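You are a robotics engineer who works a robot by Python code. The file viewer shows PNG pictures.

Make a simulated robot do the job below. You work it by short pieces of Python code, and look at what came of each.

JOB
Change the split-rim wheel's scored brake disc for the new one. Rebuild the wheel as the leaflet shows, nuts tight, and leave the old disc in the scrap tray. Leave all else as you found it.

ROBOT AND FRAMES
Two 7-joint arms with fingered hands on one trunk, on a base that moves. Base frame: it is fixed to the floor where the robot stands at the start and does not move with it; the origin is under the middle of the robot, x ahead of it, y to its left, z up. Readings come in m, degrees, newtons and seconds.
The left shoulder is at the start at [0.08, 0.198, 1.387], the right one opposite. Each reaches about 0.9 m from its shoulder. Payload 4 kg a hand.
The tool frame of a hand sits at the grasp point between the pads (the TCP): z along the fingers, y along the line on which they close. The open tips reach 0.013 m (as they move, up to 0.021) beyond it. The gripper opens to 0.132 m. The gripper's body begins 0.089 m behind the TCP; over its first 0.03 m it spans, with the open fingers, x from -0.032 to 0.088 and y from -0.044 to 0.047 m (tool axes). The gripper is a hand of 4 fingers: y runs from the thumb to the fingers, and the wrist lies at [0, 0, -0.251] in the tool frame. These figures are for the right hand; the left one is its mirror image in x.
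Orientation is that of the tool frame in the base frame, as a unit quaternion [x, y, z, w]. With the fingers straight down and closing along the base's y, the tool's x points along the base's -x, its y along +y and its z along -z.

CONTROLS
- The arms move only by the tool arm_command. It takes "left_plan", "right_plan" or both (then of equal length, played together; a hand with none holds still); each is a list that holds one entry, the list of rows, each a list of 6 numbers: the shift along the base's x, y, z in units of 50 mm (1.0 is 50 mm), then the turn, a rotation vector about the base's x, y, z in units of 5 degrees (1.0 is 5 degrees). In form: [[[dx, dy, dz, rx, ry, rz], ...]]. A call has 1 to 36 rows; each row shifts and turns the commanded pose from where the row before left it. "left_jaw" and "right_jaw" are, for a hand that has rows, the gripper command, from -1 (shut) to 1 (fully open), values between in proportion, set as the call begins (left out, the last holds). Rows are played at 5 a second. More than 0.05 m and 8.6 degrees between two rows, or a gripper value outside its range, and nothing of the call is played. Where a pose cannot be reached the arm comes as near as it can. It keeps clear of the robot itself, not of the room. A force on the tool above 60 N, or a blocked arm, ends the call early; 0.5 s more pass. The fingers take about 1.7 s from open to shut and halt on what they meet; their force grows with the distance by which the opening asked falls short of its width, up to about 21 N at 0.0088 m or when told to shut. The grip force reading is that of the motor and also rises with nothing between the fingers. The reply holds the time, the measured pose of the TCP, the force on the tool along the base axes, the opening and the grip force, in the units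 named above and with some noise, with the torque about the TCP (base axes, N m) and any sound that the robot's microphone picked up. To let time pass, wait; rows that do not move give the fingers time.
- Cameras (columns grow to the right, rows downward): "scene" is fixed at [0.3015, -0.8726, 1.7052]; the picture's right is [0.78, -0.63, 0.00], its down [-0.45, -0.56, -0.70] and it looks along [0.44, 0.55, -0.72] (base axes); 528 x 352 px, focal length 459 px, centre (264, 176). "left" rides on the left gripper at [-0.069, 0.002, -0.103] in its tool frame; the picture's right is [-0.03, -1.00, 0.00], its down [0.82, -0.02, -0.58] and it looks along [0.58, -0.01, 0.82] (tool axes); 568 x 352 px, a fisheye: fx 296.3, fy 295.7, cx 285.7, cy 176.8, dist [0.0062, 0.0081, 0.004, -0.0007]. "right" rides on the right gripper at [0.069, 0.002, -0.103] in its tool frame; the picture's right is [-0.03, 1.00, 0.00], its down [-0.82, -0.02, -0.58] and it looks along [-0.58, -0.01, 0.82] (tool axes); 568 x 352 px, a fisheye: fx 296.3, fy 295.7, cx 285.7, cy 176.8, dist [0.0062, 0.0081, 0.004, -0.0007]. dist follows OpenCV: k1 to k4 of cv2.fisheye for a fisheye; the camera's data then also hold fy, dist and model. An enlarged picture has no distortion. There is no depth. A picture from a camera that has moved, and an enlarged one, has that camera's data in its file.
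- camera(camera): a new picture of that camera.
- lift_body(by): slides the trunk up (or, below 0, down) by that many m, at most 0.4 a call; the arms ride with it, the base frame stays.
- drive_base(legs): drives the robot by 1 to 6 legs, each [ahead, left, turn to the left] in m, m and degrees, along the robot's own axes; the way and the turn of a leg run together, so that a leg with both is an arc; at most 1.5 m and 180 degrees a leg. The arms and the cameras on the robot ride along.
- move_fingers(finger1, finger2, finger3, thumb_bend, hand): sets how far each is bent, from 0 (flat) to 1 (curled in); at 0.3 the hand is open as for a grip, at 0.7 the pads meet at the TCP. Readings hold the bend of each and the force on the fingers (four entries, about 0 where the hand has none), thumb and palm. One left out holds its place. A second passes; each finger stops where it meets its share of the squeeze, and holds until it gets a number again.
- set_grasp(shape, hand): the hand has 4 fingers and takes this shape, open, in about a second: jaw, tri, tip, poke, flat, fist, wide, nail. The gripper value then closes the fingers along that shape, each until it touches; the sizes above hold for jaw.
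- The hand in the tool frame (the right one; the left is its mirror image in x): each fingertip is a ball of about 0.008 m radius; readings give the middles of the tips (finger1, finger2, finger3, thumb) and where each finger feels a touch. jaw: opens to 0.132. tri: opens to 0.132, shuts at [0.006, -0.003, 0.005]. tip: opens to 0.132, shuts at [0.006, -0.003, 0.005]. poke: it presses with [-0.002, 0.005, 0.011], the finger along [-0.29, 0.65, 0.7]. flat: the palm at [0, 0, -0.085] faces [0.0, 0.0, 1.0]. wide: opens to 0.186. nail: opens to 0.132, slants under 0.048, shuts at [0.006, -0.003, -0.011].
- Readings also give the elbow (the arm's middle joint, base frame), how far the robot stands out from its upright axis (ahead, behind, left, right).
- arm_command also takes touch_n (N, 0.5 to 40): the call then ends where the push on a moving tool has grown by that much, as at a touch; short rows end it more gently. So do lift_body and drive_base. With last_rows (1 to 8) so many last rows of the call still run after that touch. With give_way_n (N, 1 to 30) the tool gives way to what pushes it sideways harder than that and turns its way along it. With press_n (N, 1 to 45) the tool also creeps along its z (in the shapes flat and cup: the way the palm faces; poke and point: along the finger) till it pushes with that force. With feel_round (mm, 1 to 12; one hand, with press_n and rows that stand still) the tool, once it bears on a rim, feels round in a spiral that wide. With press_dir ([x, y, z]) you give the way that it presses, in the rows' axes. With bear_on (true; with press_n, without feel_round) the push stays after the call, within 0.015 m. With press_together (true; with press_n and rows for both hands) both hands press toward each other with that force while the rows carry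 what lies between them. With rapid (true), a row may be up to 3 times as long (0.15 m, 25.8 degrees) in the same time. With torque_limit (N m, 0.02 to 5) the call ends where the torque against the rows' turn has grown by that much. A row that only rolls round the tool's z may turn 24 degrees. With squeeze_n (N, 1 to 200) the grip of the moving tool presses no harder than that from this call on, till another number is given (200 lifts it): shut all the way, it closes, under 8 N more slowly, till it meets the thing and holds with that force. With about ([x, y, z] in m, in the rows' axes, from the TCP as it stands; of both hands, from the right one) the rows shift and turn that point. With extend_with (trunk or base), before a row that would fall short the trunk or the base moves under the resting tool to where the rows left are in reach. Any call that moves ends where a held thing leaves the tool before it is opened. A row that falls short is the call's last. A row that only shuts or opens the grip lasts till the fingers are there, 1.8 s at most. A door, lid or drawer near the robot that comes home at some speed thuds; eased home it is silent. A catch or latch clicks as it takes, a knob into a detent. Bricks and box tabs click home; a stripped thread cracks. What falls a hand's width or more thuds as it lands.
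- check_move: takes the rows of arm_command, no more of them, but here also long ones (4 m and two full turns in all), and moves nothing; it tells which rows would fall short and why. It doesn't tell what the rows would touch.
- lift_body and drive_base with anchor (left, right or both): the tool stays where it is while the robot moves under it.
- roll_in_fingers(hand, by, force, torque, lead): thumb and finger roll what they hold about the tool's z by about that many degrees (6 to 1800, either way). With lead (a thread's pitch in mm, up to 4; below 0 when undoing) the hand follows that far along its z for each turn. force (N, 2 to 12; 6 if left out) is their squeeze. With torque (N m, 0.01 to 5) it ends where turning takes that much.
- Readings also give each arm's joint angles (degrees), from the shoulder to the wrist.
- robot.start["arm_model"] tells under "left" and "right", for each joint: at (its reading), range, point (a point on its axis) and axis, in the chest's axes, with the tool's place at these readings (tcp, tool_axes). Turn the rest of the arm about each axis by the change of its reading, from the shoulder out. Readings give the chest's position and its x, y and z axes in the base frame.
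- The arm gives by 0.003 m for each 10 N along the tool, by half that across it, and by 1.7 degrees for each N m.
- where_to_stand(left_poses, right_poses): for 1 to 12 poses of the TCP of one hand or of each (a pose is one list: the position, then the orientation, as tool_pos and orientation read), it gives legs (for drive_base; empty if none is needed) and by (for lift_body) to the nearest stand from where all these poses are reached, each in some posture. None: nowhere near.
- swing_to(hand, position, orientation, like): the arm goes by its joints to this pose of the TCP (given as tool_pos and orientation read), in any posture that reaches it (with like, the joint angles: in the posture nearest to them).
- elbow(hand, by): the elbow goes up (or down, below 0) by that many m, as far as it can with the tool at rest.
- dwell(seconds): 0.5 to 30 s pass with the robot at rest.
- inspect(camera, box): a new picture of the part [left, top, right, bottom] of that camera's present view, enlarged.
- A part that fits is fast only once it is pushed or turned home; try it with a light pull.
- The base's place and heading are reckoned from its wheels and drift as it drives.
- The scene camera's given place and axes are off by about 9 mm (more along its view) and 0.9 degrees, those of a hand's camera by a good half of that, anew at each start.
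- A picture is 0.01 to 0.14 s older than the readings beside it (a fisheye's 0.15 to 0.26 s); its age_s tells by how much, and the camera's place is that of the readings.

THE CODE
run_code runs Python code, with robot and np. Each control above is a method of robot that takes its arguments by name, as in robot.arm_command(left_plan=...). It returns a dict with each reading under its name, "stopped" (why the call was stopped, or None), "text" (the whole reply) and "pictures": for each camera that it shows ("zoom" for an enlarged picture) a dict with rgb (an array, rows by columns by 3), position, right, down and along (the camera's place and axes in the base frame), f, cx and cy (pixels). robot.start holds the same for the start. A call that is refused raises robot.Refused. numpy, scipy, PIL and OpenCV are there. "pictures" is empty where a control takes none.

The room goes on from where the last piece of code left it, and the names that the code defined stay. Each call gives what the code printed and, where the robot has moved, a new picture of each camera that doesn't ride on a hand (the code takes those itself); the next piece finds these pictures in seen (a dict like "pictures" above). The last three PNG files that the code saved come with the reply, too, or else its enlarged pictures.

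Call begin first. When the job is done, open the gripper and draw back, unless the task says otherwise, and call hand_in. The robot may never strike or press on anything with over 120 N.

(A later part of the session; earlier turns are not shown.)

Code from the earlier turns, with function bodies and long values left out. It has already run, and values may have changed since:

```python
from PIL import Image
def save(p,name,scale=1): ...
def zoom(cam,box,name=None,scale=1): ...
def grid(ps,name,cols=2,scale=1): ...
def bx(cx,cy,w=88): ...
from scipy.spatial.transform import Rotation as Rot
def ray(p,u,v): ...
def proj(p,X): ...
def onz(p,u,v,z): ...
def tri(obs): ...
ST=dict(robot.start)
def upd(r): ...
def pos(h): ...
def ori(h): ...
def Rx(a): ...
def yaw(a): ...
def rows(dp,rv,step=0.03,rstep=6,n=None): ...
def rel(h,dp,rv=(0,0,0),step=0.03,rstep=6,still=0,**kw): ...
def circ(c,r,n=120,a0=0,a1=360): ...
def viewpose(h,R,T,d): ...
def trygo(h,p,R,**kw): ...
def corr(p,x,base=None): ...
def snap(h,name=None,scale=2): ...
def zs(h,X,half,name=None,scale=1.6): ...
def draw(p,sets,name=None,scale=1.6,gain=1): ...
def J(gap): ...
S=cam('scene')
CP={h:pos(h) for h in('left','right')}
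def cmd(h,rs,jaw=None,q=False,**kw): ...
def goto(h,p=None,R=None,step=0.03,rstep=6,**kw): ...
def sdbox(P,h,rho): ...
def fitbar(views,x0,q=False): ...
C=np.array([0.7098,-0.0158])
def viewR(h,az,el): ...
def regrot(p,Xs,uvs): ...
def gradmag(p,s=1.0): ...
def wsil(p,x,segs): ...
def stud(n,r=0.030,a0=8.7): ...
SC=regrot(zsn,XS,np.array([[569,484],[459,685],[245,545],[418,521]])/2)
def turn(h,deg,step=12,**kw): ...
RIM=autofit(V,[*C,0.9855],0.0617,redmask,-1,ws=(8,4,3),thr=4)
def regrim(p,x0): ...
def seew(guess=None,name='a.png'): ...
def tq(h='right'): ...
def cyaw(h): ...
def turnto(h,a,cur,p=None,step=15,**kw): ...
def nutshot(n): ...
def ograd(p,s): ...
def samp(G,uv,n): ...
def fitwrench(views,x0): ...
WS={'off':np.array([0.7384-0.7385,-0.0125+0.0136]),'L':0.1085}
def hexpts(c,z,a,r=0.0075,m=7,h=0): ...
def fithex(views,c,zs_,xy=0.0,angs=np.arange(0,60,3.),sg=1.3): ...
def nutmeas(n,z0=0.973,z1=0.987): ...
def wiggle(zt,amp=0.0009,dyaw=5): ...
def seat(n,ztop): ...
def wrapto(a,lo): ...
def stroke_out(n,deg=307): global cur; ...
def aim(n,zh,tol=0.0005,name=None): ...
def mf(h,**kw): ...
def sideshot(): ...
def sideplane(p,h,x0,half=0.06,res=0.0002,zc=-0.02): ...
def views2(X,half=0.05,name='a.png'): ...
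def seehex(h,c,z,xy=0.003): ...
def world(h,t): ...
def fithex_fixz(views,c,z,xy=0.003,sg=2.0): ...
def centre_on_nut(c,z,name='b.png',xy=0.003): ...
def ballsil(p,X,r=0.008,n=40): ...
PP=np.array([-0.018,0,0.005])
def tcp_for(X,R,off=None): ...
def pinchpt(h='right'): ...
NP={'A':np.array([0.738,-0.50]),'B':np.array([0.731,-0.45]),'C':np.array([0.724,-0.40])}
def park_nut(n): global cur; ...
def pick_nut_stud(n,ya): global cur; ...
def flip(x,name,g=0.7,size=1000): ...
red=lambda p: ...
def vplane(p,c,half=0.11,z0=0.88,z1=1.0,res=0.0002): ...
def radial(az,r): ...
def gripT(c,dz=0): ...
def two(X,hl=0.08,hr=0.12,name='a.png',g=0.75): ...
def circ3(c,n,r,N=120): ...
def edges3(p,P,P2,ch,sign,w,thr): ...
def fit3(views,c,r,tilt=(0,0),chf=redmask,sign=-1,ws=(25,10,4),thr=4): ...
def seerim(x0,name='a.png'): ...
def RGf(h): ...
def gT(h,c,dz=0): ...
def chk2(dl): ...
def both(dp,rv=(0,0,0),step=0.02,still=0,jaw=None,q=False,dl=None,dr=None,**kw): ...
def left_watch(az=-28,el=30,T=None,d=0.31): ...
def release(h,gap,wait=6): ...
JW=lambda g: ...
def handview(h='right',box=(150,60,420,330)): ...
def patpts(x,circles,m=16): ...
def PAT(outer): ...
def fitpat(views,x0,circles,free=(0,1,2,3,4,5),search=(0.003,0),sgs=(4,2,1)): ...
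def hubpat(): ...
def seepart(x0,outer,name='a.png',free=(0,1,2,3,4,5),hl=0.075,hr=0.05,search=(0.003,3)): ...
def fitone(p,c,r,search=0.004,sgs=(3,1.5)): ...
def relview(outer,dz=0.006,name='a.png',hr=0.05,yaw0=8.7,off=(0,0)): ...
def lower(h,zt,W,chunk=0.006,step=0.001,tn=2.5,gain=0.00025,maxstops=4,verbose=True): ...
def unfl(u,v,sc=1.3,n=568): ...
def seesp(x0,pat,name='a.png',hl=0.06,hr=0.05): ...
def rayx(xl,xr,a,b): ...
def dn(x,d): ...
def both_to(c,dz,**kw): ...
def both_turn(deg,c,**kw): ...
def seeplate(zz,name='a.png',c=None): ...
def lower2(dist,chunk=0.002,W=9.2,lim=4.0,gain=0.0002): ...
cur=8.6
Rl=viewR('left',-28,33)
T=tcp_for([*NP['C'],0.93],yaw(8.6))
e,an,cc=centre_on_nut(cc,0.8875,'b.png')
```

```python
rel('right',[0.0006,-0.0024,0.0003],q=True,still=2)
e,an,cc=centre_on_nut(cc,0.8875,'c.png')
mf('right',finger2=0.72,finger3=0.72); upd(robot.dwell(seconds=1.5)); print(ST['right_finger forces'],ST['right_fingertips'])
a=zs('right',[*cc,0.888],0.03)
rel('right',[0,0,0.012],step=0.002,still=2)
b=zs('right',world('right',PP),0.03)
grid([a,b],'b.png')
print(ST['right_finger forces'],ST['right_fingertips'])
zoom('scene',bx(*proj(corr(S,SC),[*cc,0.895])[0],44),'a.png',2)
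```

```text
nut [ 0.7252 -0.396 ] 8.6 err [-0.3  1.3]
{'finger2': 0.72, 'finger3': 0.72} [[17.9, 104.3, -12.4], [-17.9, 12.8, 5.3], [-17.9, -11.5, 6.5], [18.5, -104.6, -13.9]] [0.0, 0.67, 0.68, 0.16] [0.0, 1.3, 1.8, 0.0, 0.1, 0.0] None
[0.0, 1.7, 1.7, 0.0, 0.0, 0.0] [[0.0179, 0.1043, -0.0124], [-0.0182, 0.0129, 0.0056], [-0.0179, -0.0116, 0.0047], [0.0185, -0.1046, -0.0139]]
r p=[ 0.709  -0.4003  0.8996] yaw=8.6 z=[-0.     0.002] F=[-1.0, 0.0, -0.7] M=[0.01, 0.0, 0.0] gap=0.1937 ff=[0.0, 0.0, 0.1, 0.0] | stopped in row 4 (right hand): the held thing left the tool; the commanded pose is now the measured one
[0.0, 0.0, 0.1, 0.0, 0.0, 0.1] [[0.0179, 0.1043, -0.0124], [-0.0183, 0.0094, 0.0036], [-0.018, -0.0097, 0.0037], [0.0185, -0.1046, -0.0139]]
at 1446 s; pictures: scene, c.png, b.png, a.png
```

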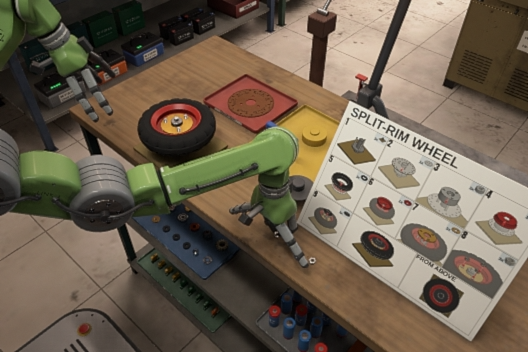

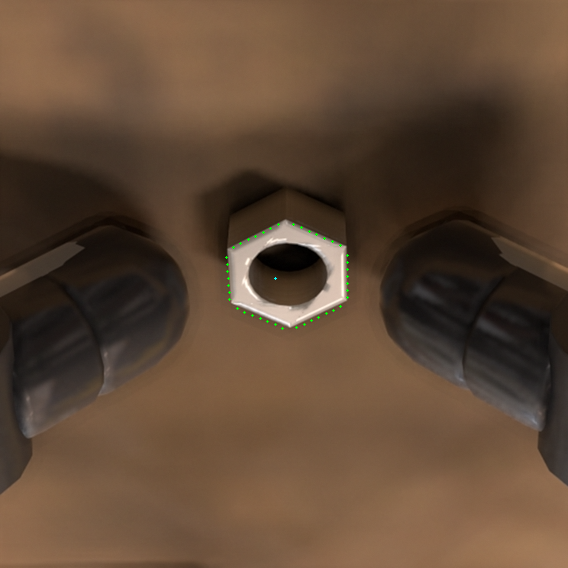

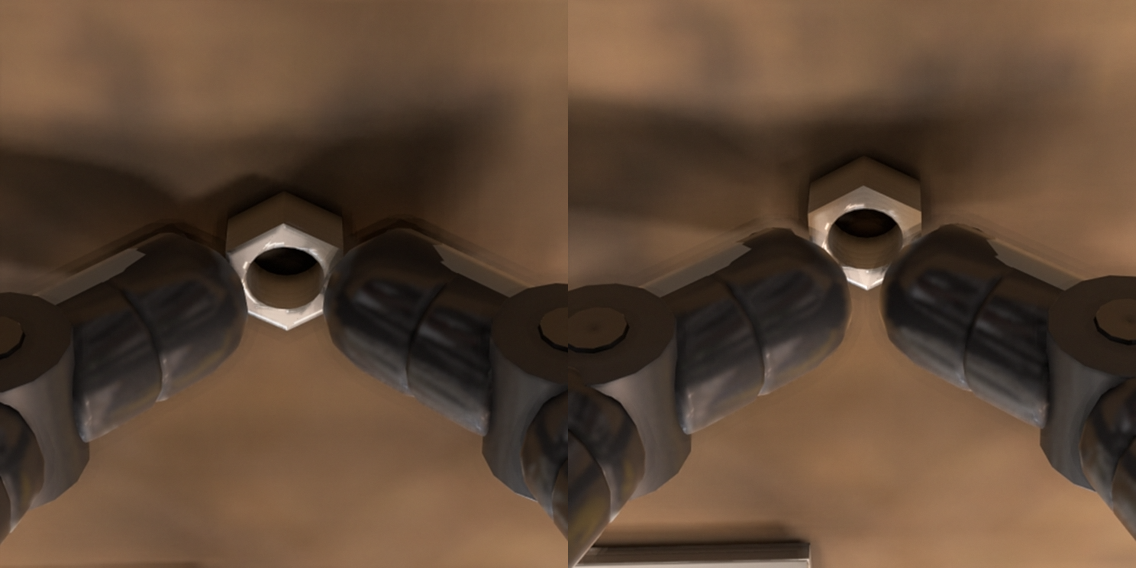

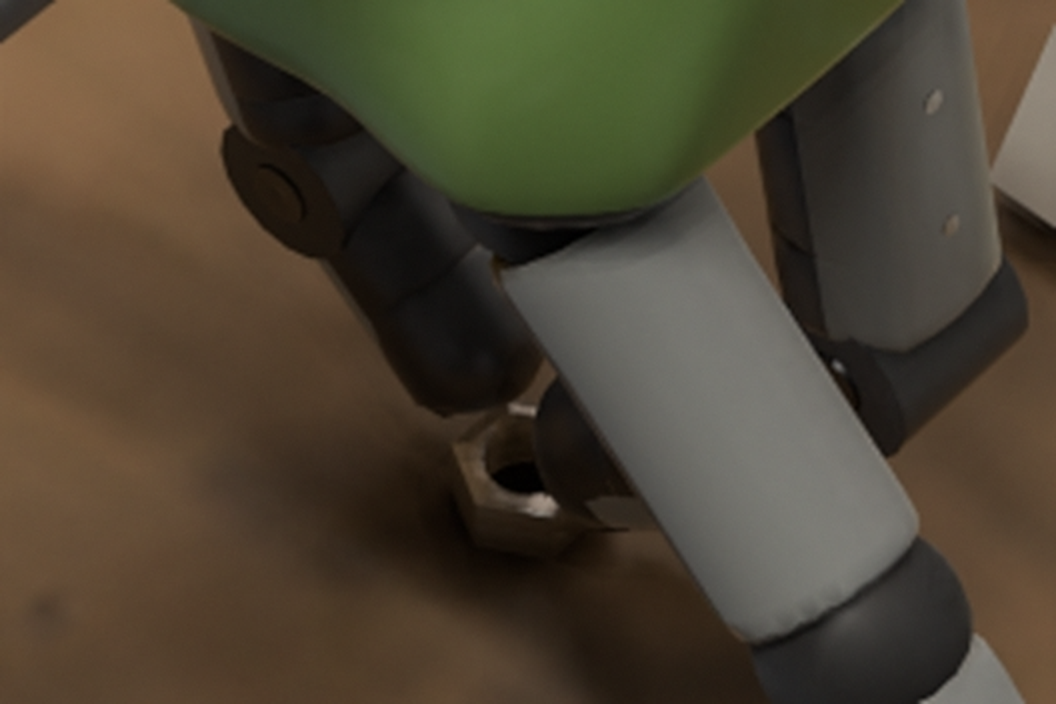

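```python
rel('right',[0,0,0.03],step=0.008,q=True)
r=upd(robot.set_grasp(shape='nail',hand='right')); print(r['right_fingertips'],r['right_bend'])
for g in (0.04,0.023):
    cmd('right',[[0]*6]*8,jaw=J(g),squeeze_n=200); print(g,ST['right_fingertips'],ST['right_bend'])
a=snap('right'); save(a,'b.png',2)
zoom('scene',bx(*proj(corr(S,SC),pos('right'))[0],70),'a.png',2)
```

```text
[[0.0178, 0.0753, 0.0054], [-0.0178, 0.0723, 0.0063], [-0.018, -0.0722, 0.0059], [0.0187, -0.0754, 0.0051]] [0.3, 0.31, 0.31, 0.31]
r p=[ 0.708  -0.4021  0.9305] yaw=8.6 z=[-0.     0.002] F=[-0.6, 0.0, 0.3] M=[-0.03, -0.02, -0.01] gap=0.0398 ff=[0.0, 0.0, 0.0, 0.0] Fm=[-0.03, 0.04, -0.08]
0.04 [[0.0183, 0.0282, -0.0109], [-0.0172, 0.0282, -0.0111], [-0.0186, -0.0277, -0.0106], [0.0197, -0.0283, -0.0107]] [0.62, 0.62, 0.62, 0.46]
r p=[ 0.708  -0.4021  0.9305] yaw=8.6 z=[-0.     0.002] F=[-0.4, -0.8, 0.0] M=[0.01, -0.02, -0.02] gap=0.0225 ff=[0.1, 0.1, 0.1, 0.0] Fm=[0.03, 0.13, 0.15]
0.023 [[0.0175, 0.0181, -0.0106], [-0.0182, 0.0195, -0.0112], [-0.0181, -0.02, -0.0109], [0.018, -0.0193, -0.0115]] [0.69, 0.69, 0.69, 0.53]
at 1455 s; pictures: scene, b.png, a.png
```

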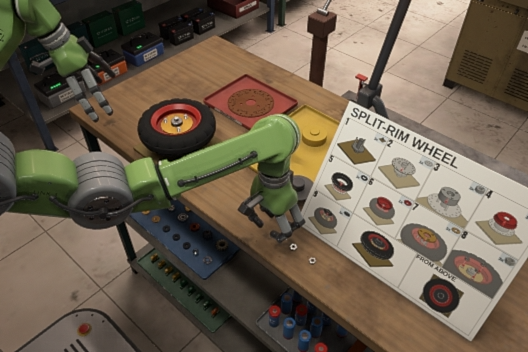

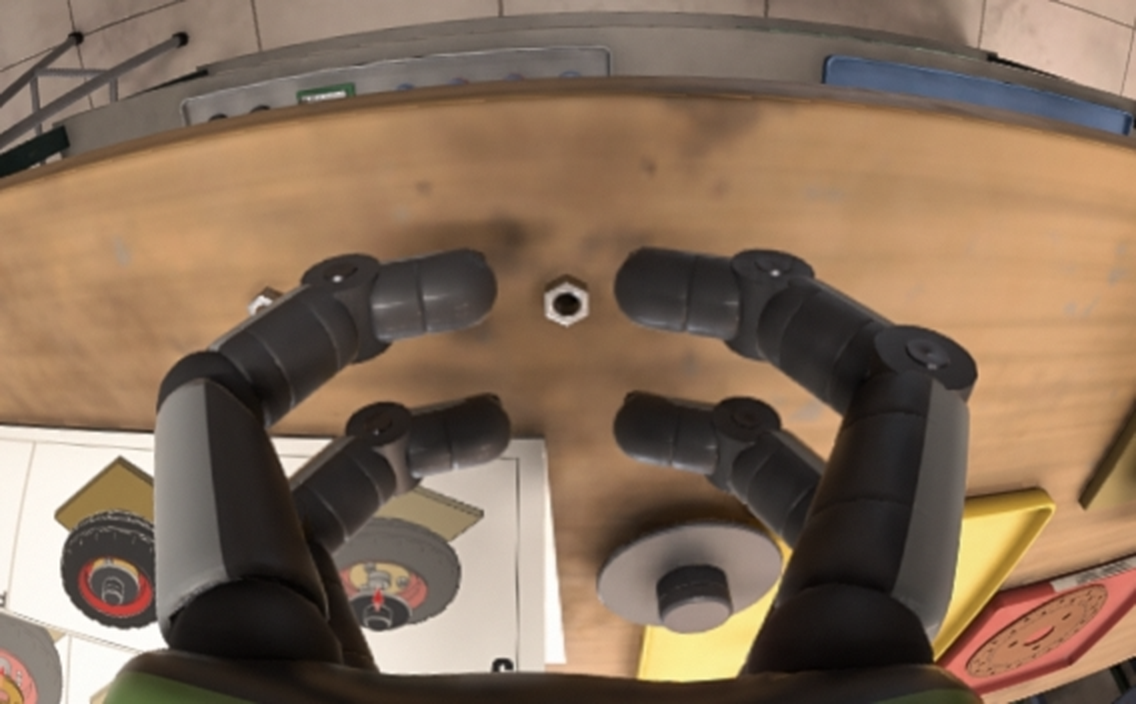

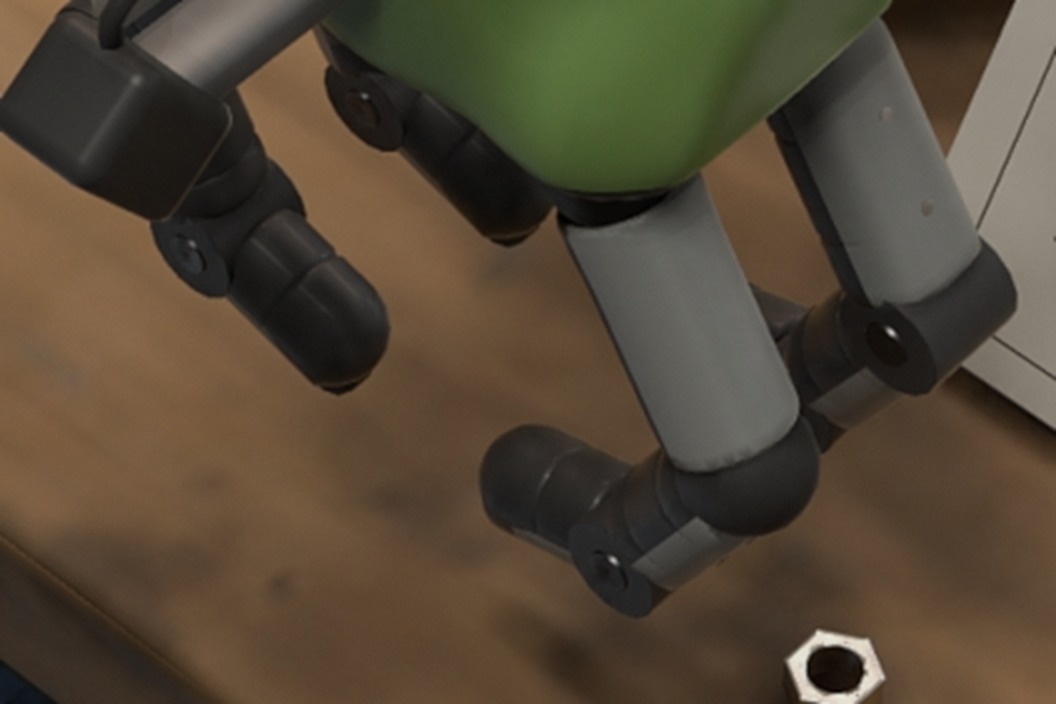

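```python
def ontool(p,u,v,xt,h='right'):
    R=ori(h); o=R.inv().apply(p['position']-pos(h)); d=R.inv().apply(ray(p,u,v)); return o+d*(xt-o[0])/d[0]
import inspect
print(a.keys())
for nm,(u,v),xt in [('DIP L',(337,272),.027),('DIP R',(773,268),.027),('PIP R',(927,352),.028),('tip L',(465,285),.018),('tip R',(648,283),.018),('DIP far L',(378,420),-.009),('DIP far R',(748,415),-.009)]:
    print(nm,np.round(ontool(a,u/2,v/2,xt)*1000,1))
```

```text
dict_keys(['position', 'right', 'down', 'along', 'f', 'cx', 'cy', 'fy', 'dist', 'model', 'age_s', 'rgb'])
DIP L [ 27.  -37.8 -19.4]
DIP R [ 27.   37.5 -21.8]
PIP R [ 28.   53.1 -48.4]
tip L [ 18.  -17.   -9.5]
tip R [ 18.   17.7 -10.3]
DIP far L [ -9.  -38.3 -17.7]
DIP far R [ -9.   39.3 -17.9]
at 1455 s; pictures: none, as the robot has not moved
```

```python
mf('right',finger1=0,thumb_bend=0); upd(robot.dwell(seconds=1.5)); print(ST['right_fingertips'],ST['right_bend'])
mf('right',finger2=0.72,finger3=0.72)
mf('right',finger2=0.76,finger3=0.76)
mf('right',finger2=0.68,finger3=0.68)
a=snap('right'); save(a,'b.png',2)
```

```text
{'finger1': 0, 'thumb_bend': 0} [[17.5, 49.5, -4.0], [-18.2, 19.5, -11.2], [-18.1, -20.0, -10.9], [18.7, -83.5, -2.5]] [0.46, 0.69, 0.69, 0.0] [0.0, 0.1, 0.0, 0.1, 0.0, 0.0] None
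[[0.0173, 0.0728, -0.0012], [-0.0182, 0.0195, -0.0112], [-0.0181, -0.02, -0.0109], [0.0183, -0.0976, -0.0087]] [0.32, 0.69, 0.69, 0.31]
{'finger2': 0.72, 'finger3': 0.72} [[17.8, 87.3, -4.7], [-18.4, 6.5, -1.9], [-18.1, -6.1, -1.5], [18.5, -103.7, -13.8]] [0.17, 0.73, 0.73, 0.14] [0.0, 0.0, 0.1, 0.1, 0.1, 0.1] None
{'finger2': 0.76, 'finger3': 0.76} [[18.3, 101.3, -12.6], [-17.7, 6.2, 0.8], [-17.4, -6.6, 1.0], [17.7, -104.9, -14.3]] [0.02, 0.72, 0.72, 0.17] [0.0, 0.0, 0.1, 0.1, 0.0, 0.0] None
{'finger2': 0.68, 'finger3': 0.68} [[18.3, 102.4, -13.3], [-18.2, 11.6, 5.4], [-17.4, -10.4, 5.0], [18.0, -103.9, -13.5]] [0.0, 0.68, 0.68, 0.16] [0.0, 0.1, 0.0, 0.0, 0.0, 0.0] None
at 1461 s; pictures: scene, b.png
```

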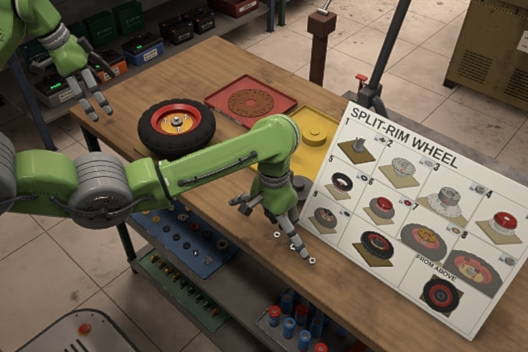

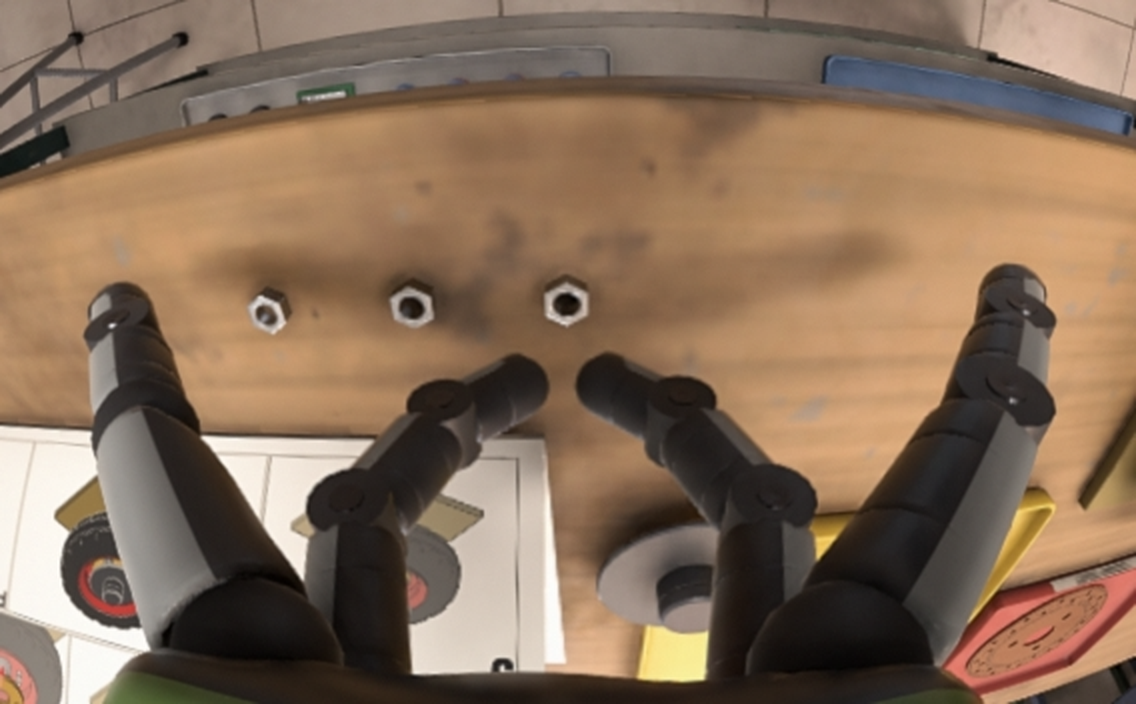

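```python
Sx=corr(S,SC)
p0=onz(Sx,298,222,0.881); n_=np.array([-np.sin(np.radians(8.6)),np.cos(np.radians(8.6)),0]); d=ray(Sx,350,100); p1=Sx['position']+d*((p0-Sx['position'])@n_)/(d@n_); print(p0,p1)
print('edge',onz(a,543/2,440/2,0.881),onz(a,200/2,432/2,0.881))
NPV={k:onz(a,u/2,v/2,0.8865)[:2] for k,(u,v) in {'C':(567,304),'B':(412,307),'A':(266,314)}.items()}; print(NPV)
TILT=18
def RN(ya,t=TILT): return yaw(ya)*Rot.from_rotvec([0,np.radians(t),0])
print(RN(188.6).apply([1,0,0]),RN(188.6).apply([0,0,1]))
print(ST['right_joint angles'],ST["right joints allow a turn about the tool's z of"])
```

```text
[ 0.786  -0.3994  0.881 ] [ 0.9314 -0.3775  1.1448]
edge [ 0.7868 -0.3999  0.881 ] [ 0.8071 -0.5449  0.881 ]
{'C': array([ 0.7256, -0.3984]), 'B': array([ 0.7322, -0.4453]), 'A': array([ 0.7402, -0.4962])}
[0.9404 0.1422 0.309 ] [ 0.3055  0.0462 -0.9511]
[25.4, 0.2, 45.1, 54.2, 137.2, 123.5, 21.6] [150.0, -200.0]
at 1461 s; pictures: none, as the robot has not moved
```

```python
upd(robot.set_grasp(shape='nail',hand='right'))
goto('right',[0.69,-0.33,1.0],step=0.02,jaw=J(0.024),q=True)
turnto('right',188.6,cur,step=12,q=True); cur=188.6
PN=np.array([-0.018,0,-0.011])
def TN(X,R): return np.array(X)-R.apply(PN)
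def pn(): return world('right',PN)
Rn=RN(188.6)
print(trygo('right',TN([*NPV['C'],0.96],Rn),Rn,step=0.02,q=True))
print(trygo('right',TN([*NPV['C'],0.903],Rn),Rn,step=0.01,still=3))
def seenut(c,z=0.8865,name='b.png',xy=0.003):
    cc,an,a,f=seehex('right',c,z,xy); e=cc-pn()[:2]; print('nut',cc,round(an,1),'err',np.round(e*1000,1),'ball z',round(pn()[2],4))
    tips=[world('right',t) for t in ST['right_fingertips']]
    Image.fromarray(draw(a,[hexpts(cc,z,an)[0],[[*pn()[:2],z]],tips],scale=1.3,gain=1.2)['rgb']).save(name)
    return e,an,cc
e,an,cc=seenut(NPV['C'],xy=0.005)
zoom('scene',bx(*proj(corr(S,SC),[*cc,0.9])[0],70),'a.png',2)
```

```text
True
r p=[ 0.745  -0.3955  0.8976] yaw=-171.4 z=[0.305 0.049] F=[0.0, -0.2, -0.6] M=[0.03, 0.03, -0.06] gap=0.0227 ff=[0.1, 0.0, 0.1, 0.0] Fm=[0.09, -0.18, -0.22]
True
nut [ 0.7246 -0.3992] 8.6 err [-0.1 -0.6] ball z 0.9025
at 1471 s; pictures: scene, b.png, a.png
```

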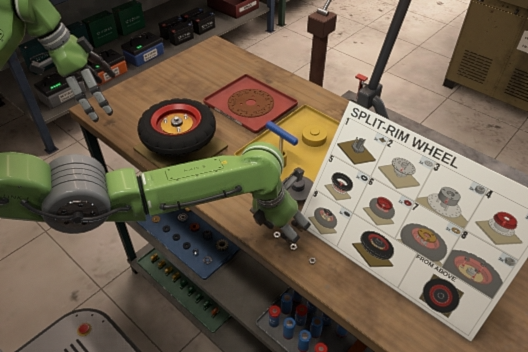

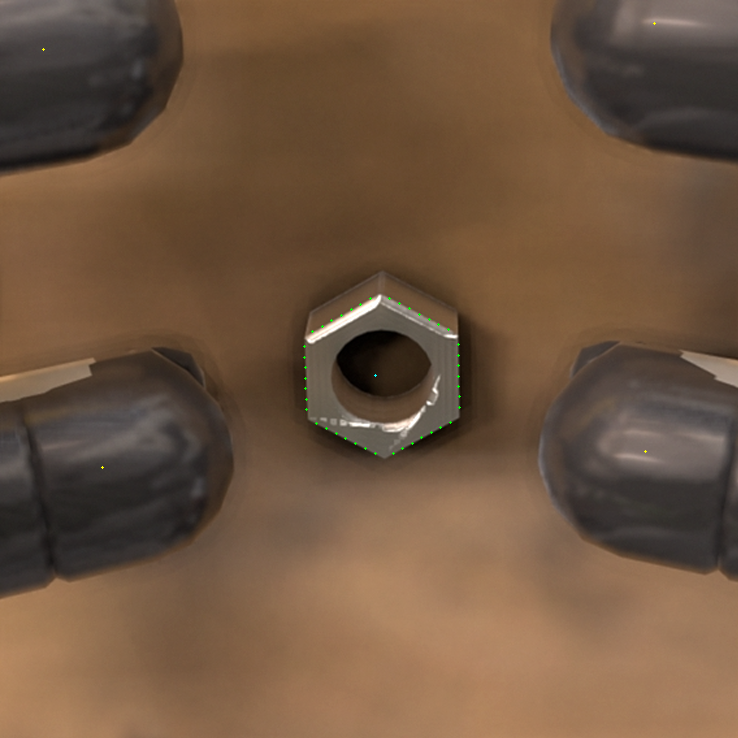

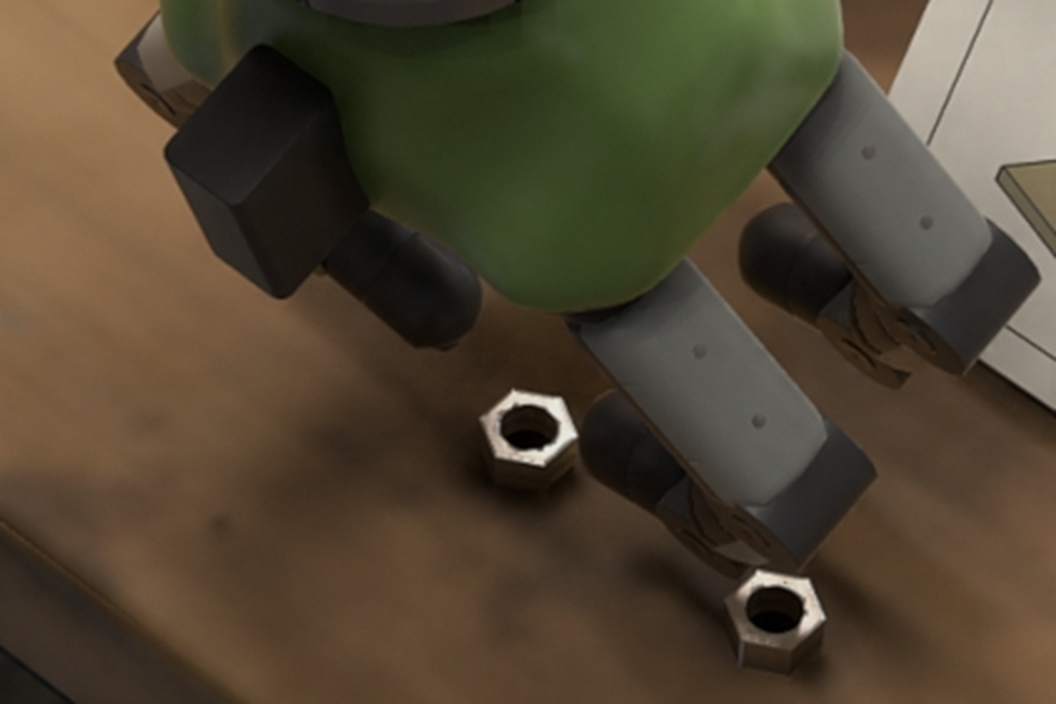

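```python
PN=np.array([-0.018,0,-0.007])
rel('right',[0,0,0.015],q=True)
Rn=RN(128.6); cur=128.6
print(trygo('right',TN([*cc,0.915],Rn),Rn,step=0.01,q=True))
goto('right',TN([*cc,0.896],Rn),Rn,step=0.006,still=3)
e,an,cc=seenut(cc,name='c.png')
rel('right',[*e,0],q=True)
r=rel('right',[0,0,-0.014],step=0.0015,touch_n=1.5)
cmd('right',[[0]*6]*4,press_n=3,press_dir=[0,0,-1])
e,an,cc=seenut(cc)
zoom('scene',bx(*proj(corr(S,SC),[*cc,0.89])[0],50),'a.png',2)
```

```text
True
r p=[ 0.735  -0.4134  0.8952] yaw=128.8 z=[ 0.194 -0.235] F=[0.3, 0.0, 0.8] M=[-0.01, -0.01, 0.03] gap=0.0227 ff=[0.1, 0.0, 0.0, 0.1] Fm=[0.01, -0.22, 0.1]
nut [ 0.7243 -0.3995] 8.4 err [ 1.4 -1.1] ball z 0.8964
r p=[ 0.7389 -0.4149  0.8845] yaw=128.8 z=[ 0.19  -0.238] F=[0.0, 0.5, 0.8] M=[-0.02, 0.05, -0.01] gap=0.0227 ff=[0.1, 0.2, 0.3, 0.1] | stopped in row 10 (right hand): the force on the tool changed by as much as was asked
r p=[ 0.7389 -0.4151  0.8841] yaw=128.8 z=[ 0.194 -0.235] F=[0.3, -0.1, 3.4] M=[0.06, 0.06, 0.0] gap=0.0237 ff=[0.1, 1.9, 1.6, 0.0] Fm=[-0.25, 0.43, 2.37]
nut [ 0.7252 -0.3989] 9.1 err [-1.6  1.2] ball z 0.8853
at 1480 s; pictures: scene, c.png, b.png, a.png
```

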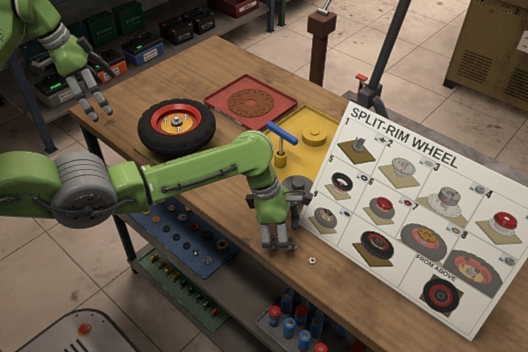

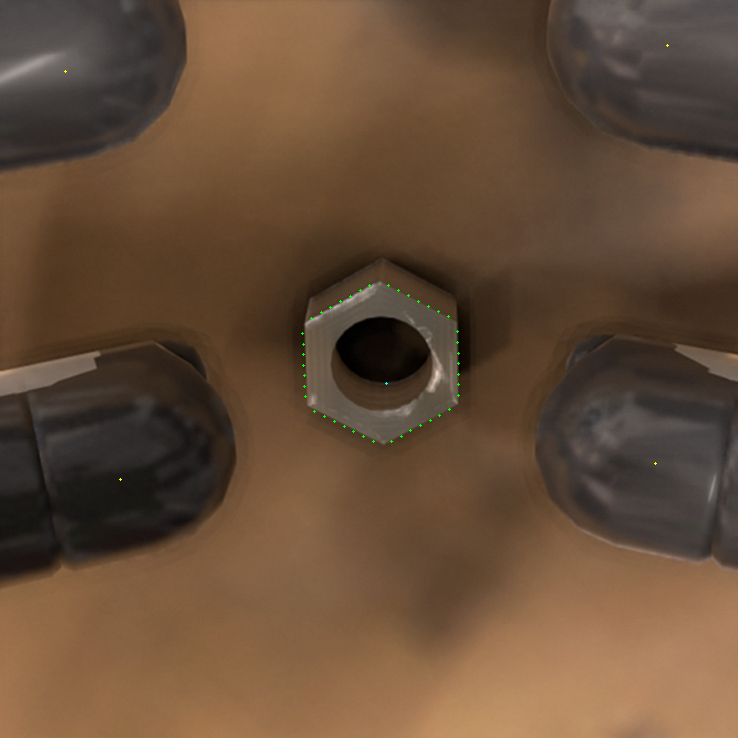

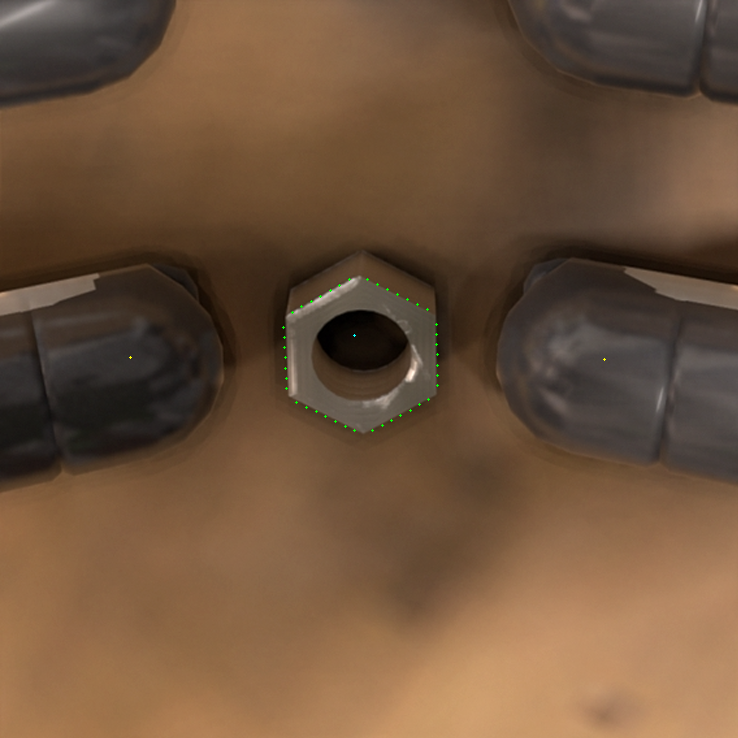

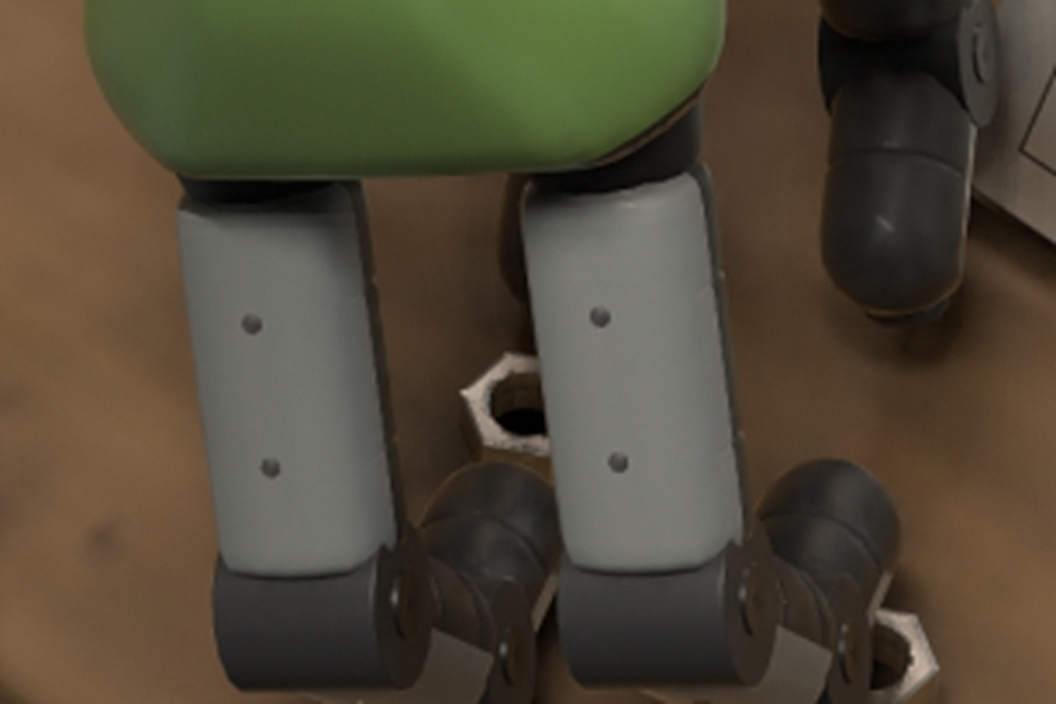

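```python
rel('right',[0,0,0.0015],q=True)
rel('right',[*(e*0.8),0],q=True)
cmd('right',[[0]*6]*6,press_n=3,press_dir=[0,0,-1])
e,an,cc=seenut(cc,name='c.png')
cmd('right',[[0]*6]*8,jaw=-1,squeeze_n=5,press_n=3,press_dir=[0,0,-1]); print(ST['right_fingertips'])
a=zs('right',[*cc,0.888],0.03)
rel('right',[0,0,0.016],step=0.008,still=2); print(ST['right_fingertips'])
b=zs('right',pn(),0.03)
grid([a,b],'b.png')
zoom('scene',bx(*proj(corr(S,SC),[*cc,0.9])[0],50),'a.png',2)
```

```text
r p=[ 0.738  -0.4147  0.8835] yaw=128.7 z=[ 0.194 -0.236] F=[-0.1, -0.4, 2.3] M=[0.06, 0.06, -0.02] gap=0.0243 ff=[0.0, 1.6, 0.8, 0.0] Fm=[0.65, -0.71, 2.55]
nut [ 0.7241 -0.3974] 8.7 err [-1.9  2.2] ball z 0.8847
r p=[ 0.7375 -0.4132  0.883 ] yaw=128.8 z=[ 0.194 -0.235] F=[0.1, -1.0, 2.3] M=[0.03, 0.07, -0.03] gap=0.0034 ff=[0.0, 4.8, 3.9, 0.0] Fm=[-0.06, 0.09, 2.3]
[[0.0177, 0.0035, -0.011], [-0.0181, 0.0124, -0.0121], [-0.0188, -0.012, -0.0119], [0.0177, -0.0079, -0.0106]]
r p=[ 0.7378 -0.4132  0.8981] yaw=128.9 z=[ 0.195 -0.234] F=[0.1, 0.2, 0.3] M=[0.0, 0.01, 0.04] gap=0.0032 ff=[0.0, 3.0, 3.0, 0.0] Fm=[-0.25, 0.45, 0.05]
[[0.0177, 0.0035, -0.011], [-0.0184, 0.013, -0.0111], [-0.0184, -0.0124, -0.0115], [0.0177, -0.0079, -0.0106]]
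at 1486 s; pictures: scene, c.png, b.png, a.png
```

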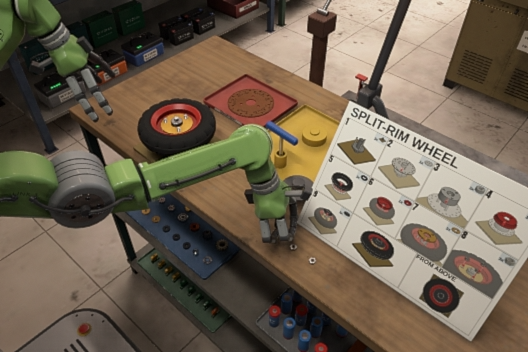

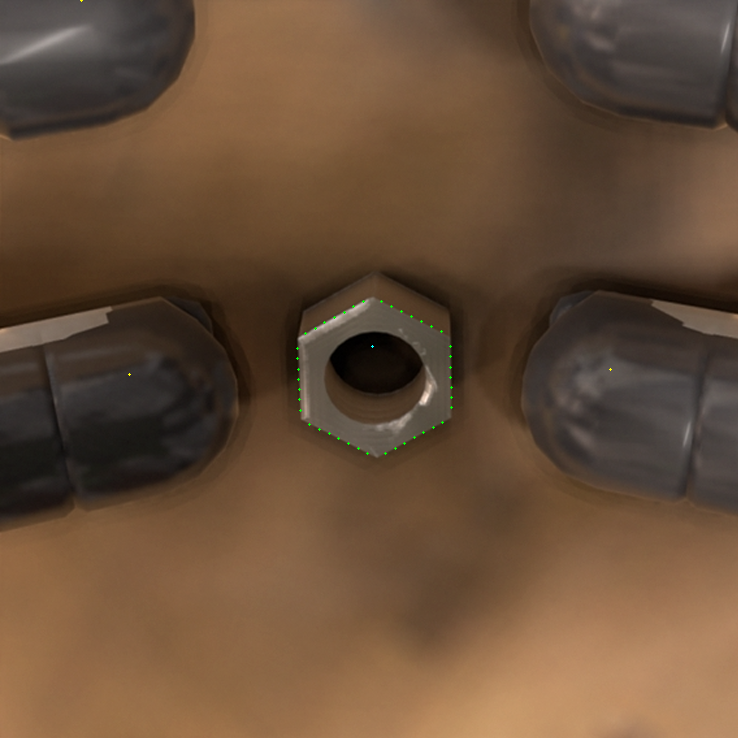

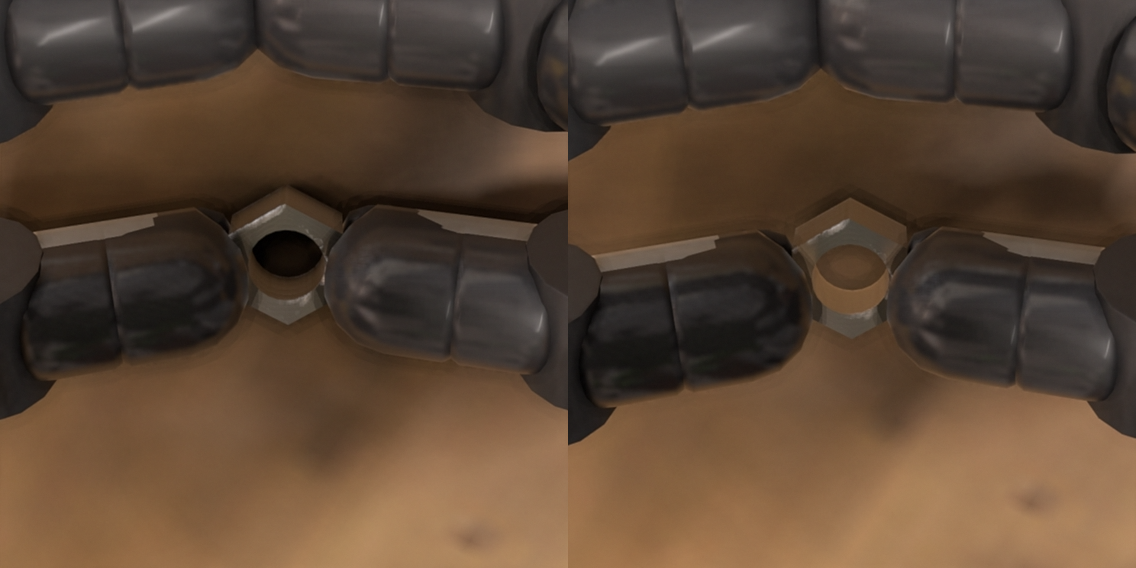

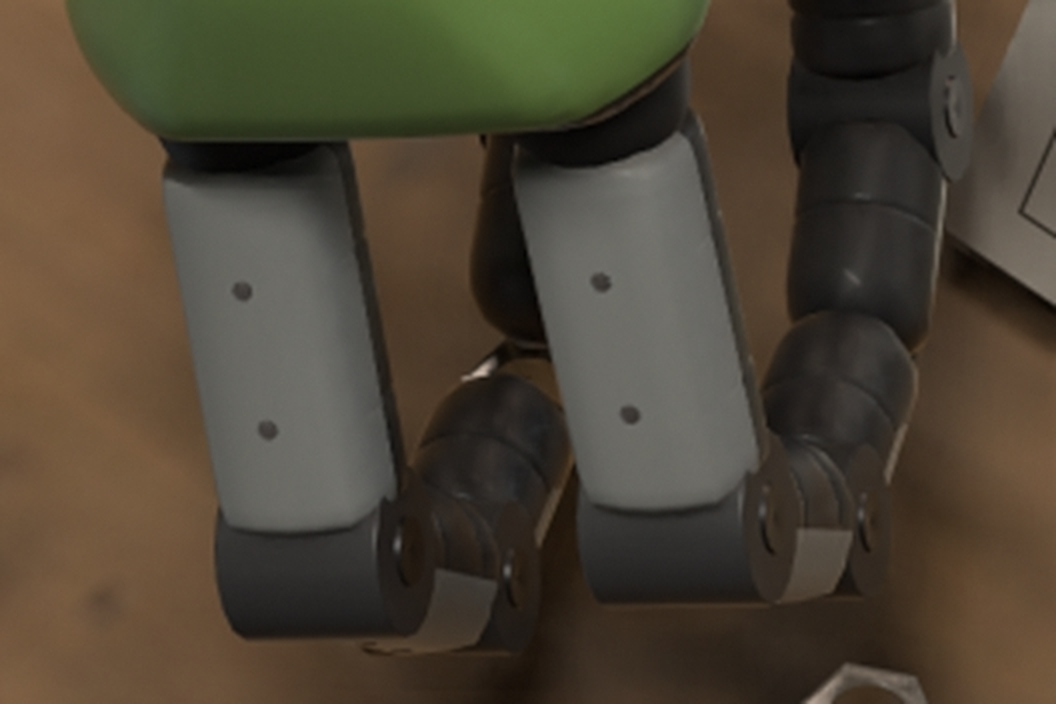

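```python
def nut_in_hand(name='c.png'):
    z=pos('right')[2]+0.003
    cc,an,a,f=seehex('right',pn()[:2],z,0.0024)
    o=ori('right').inv().apply(np.r_[cc,z]-pos('right'))
    if name: draw(a,[hexpts(cc,z,an)[0]],name,1.2,gain=1.3)
    print('nut in tool',np.round(o*1000,1),'ang',round(an,1)); return o
NO=nut_in_hand()
def carry_to(n,ya):
    global cur
    rel('right',[0,0,1.03-CP['right'][2]],step=0.01,q=True)
    goto('right',[0.71,-0.22,1.03],step=0.02,q=True)
    d=ya-cur; cmd('right',rows([0,0,0],[0,0,d],rstep=6),q=True); cur=ya
    R=RN(ya)
    assert trygo('right',np.r_[stud(n),1.03]-R.apply(NO),R,step=0.02,q=True)
    assert trygo('right',np.r_[stud(n),0.994]-R.apply(NO),R,step=0.006,still=3)
carry_to('A',188.7)
def look_nut(n,name='a.png',half=0.028):
    X=world('right',NO)
    a=zs('left',[*stud(n),0.982],half*1.2); b=zs('right',[*stud(n),0.982],half)
    pts=[circ(X,0.004,16),circ([*stud(n),0.979],0.003,12)]
    grid([{'rgb':draw(q,pts,scale=1.4,gain=1.3)['rgb'][::-1,::-1]} for q in(a,b)],name); print(X); return a,b
a,b=look_nut('A')
```

```text
nut in tool [-17.1  -0.3  -8.6] ang 5.1
r p=[ 0.7568 -0.009   0.9904] yaw=-171.2 z=[0.306 0.045] F=[-0.7, 0.0, 0.0] M=[0.01, 0.01, -0.01] gap=0.0032 ff=[0.0, 2.9, 2.9, 0.0] Fm=[-0.08, -0.11, -0.21]
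[ 0.7381 -0.0115  0.9933]
at 1500 s; pictures: scene, c.png, a.png
```

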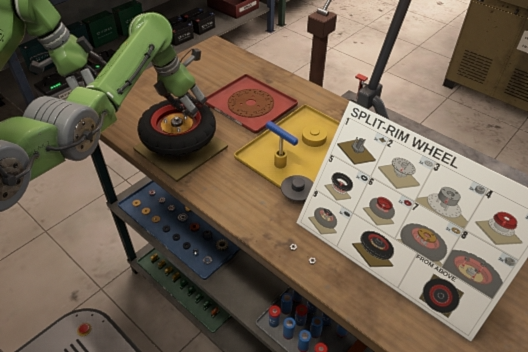

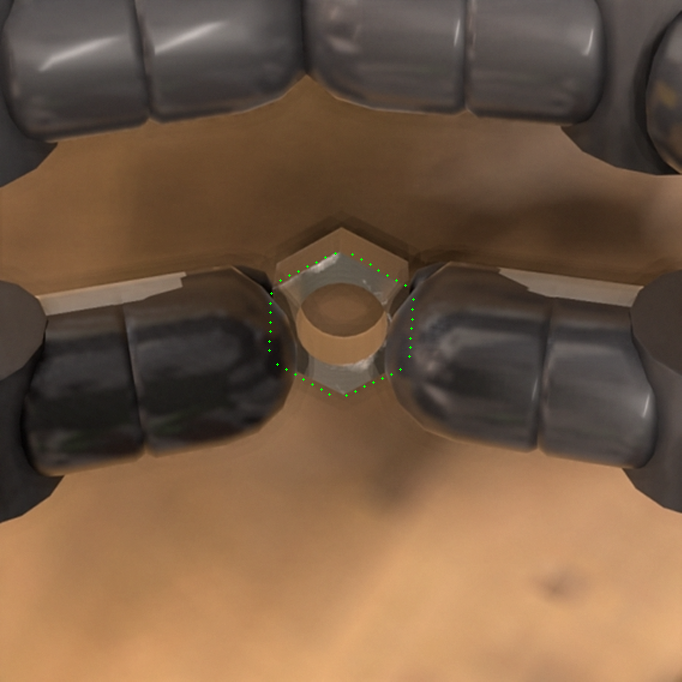

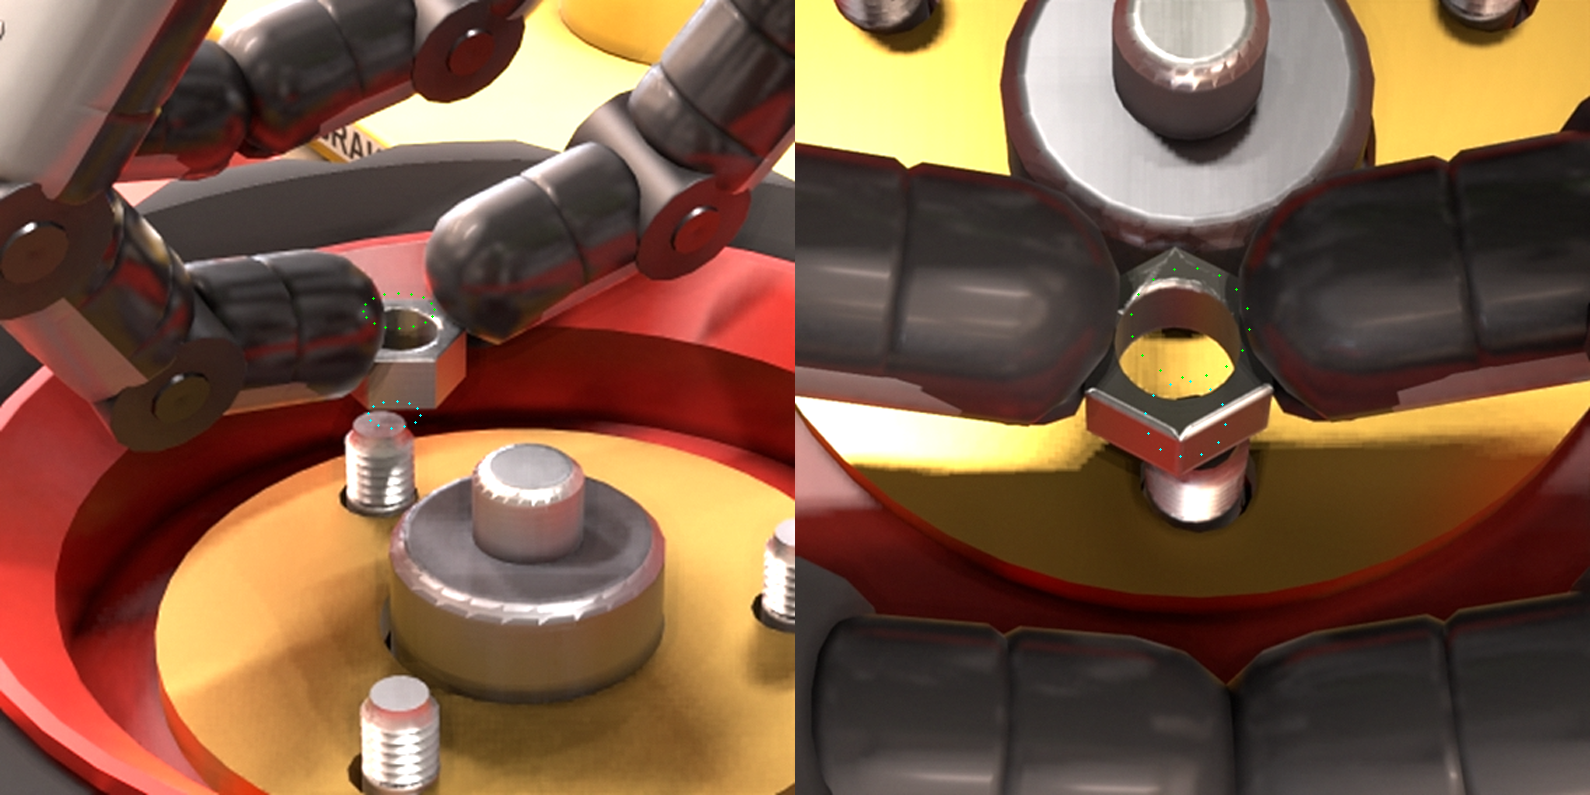

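```python
def shiftcam(p,X,u,v):
    q=dict(p); Y=onz(p,u,v,X[2]); q['position']=p['position']+(np.array(X)-Y); return q
def relnut(n,a,b,nl,sl,nr,refr,Xr,sc=1.4):
    f=lambda uv:unfl(uv[0]%795,uv[1],sc)
    A=shiftcam(a,np.r_[stud(n),0.979],*f(sl)); B=shiftcam(b,np.array(Xr),*f(refr))
    X,e=tri([(A,*f(nl)),(B,*f(nr))]); print('nut top',X,'resid',round(e[0]*1000,2),'err mm',np.round((stud(n)-X[:2])*1000,1)); return stud(n)-X[:2]
e=relnut('A',a,b,(405,330),(379,422),(1179,342),(1190,22),[*C,0.989])
rel('right',[0.0022,0.0013,0],q=True)
rel('right',[0,0,-0.0045],step=0.0015,touch_n=1.5,still=3)
a,b=look_nut('A')
```

```text
nut top [ 0.7364 -0.0133  0.9922] resid 0.05 err mm [3.1 2.1]
r p=[ 0.7596 -0.0071  0.9854] yaw=-171.6 z=[0.304 0.044] F=[0.9, 0.2, 0.1] M=[0.0, 0.01, 0.02] gap=0.0032 ff=[0.0, 3.0, 2.9, 0.0] Fm=[0.16, 0.04, -0.15]
[ 0.7409 -0.0095  0.9883]
at 1502 s; pictures: scene, a.png
```

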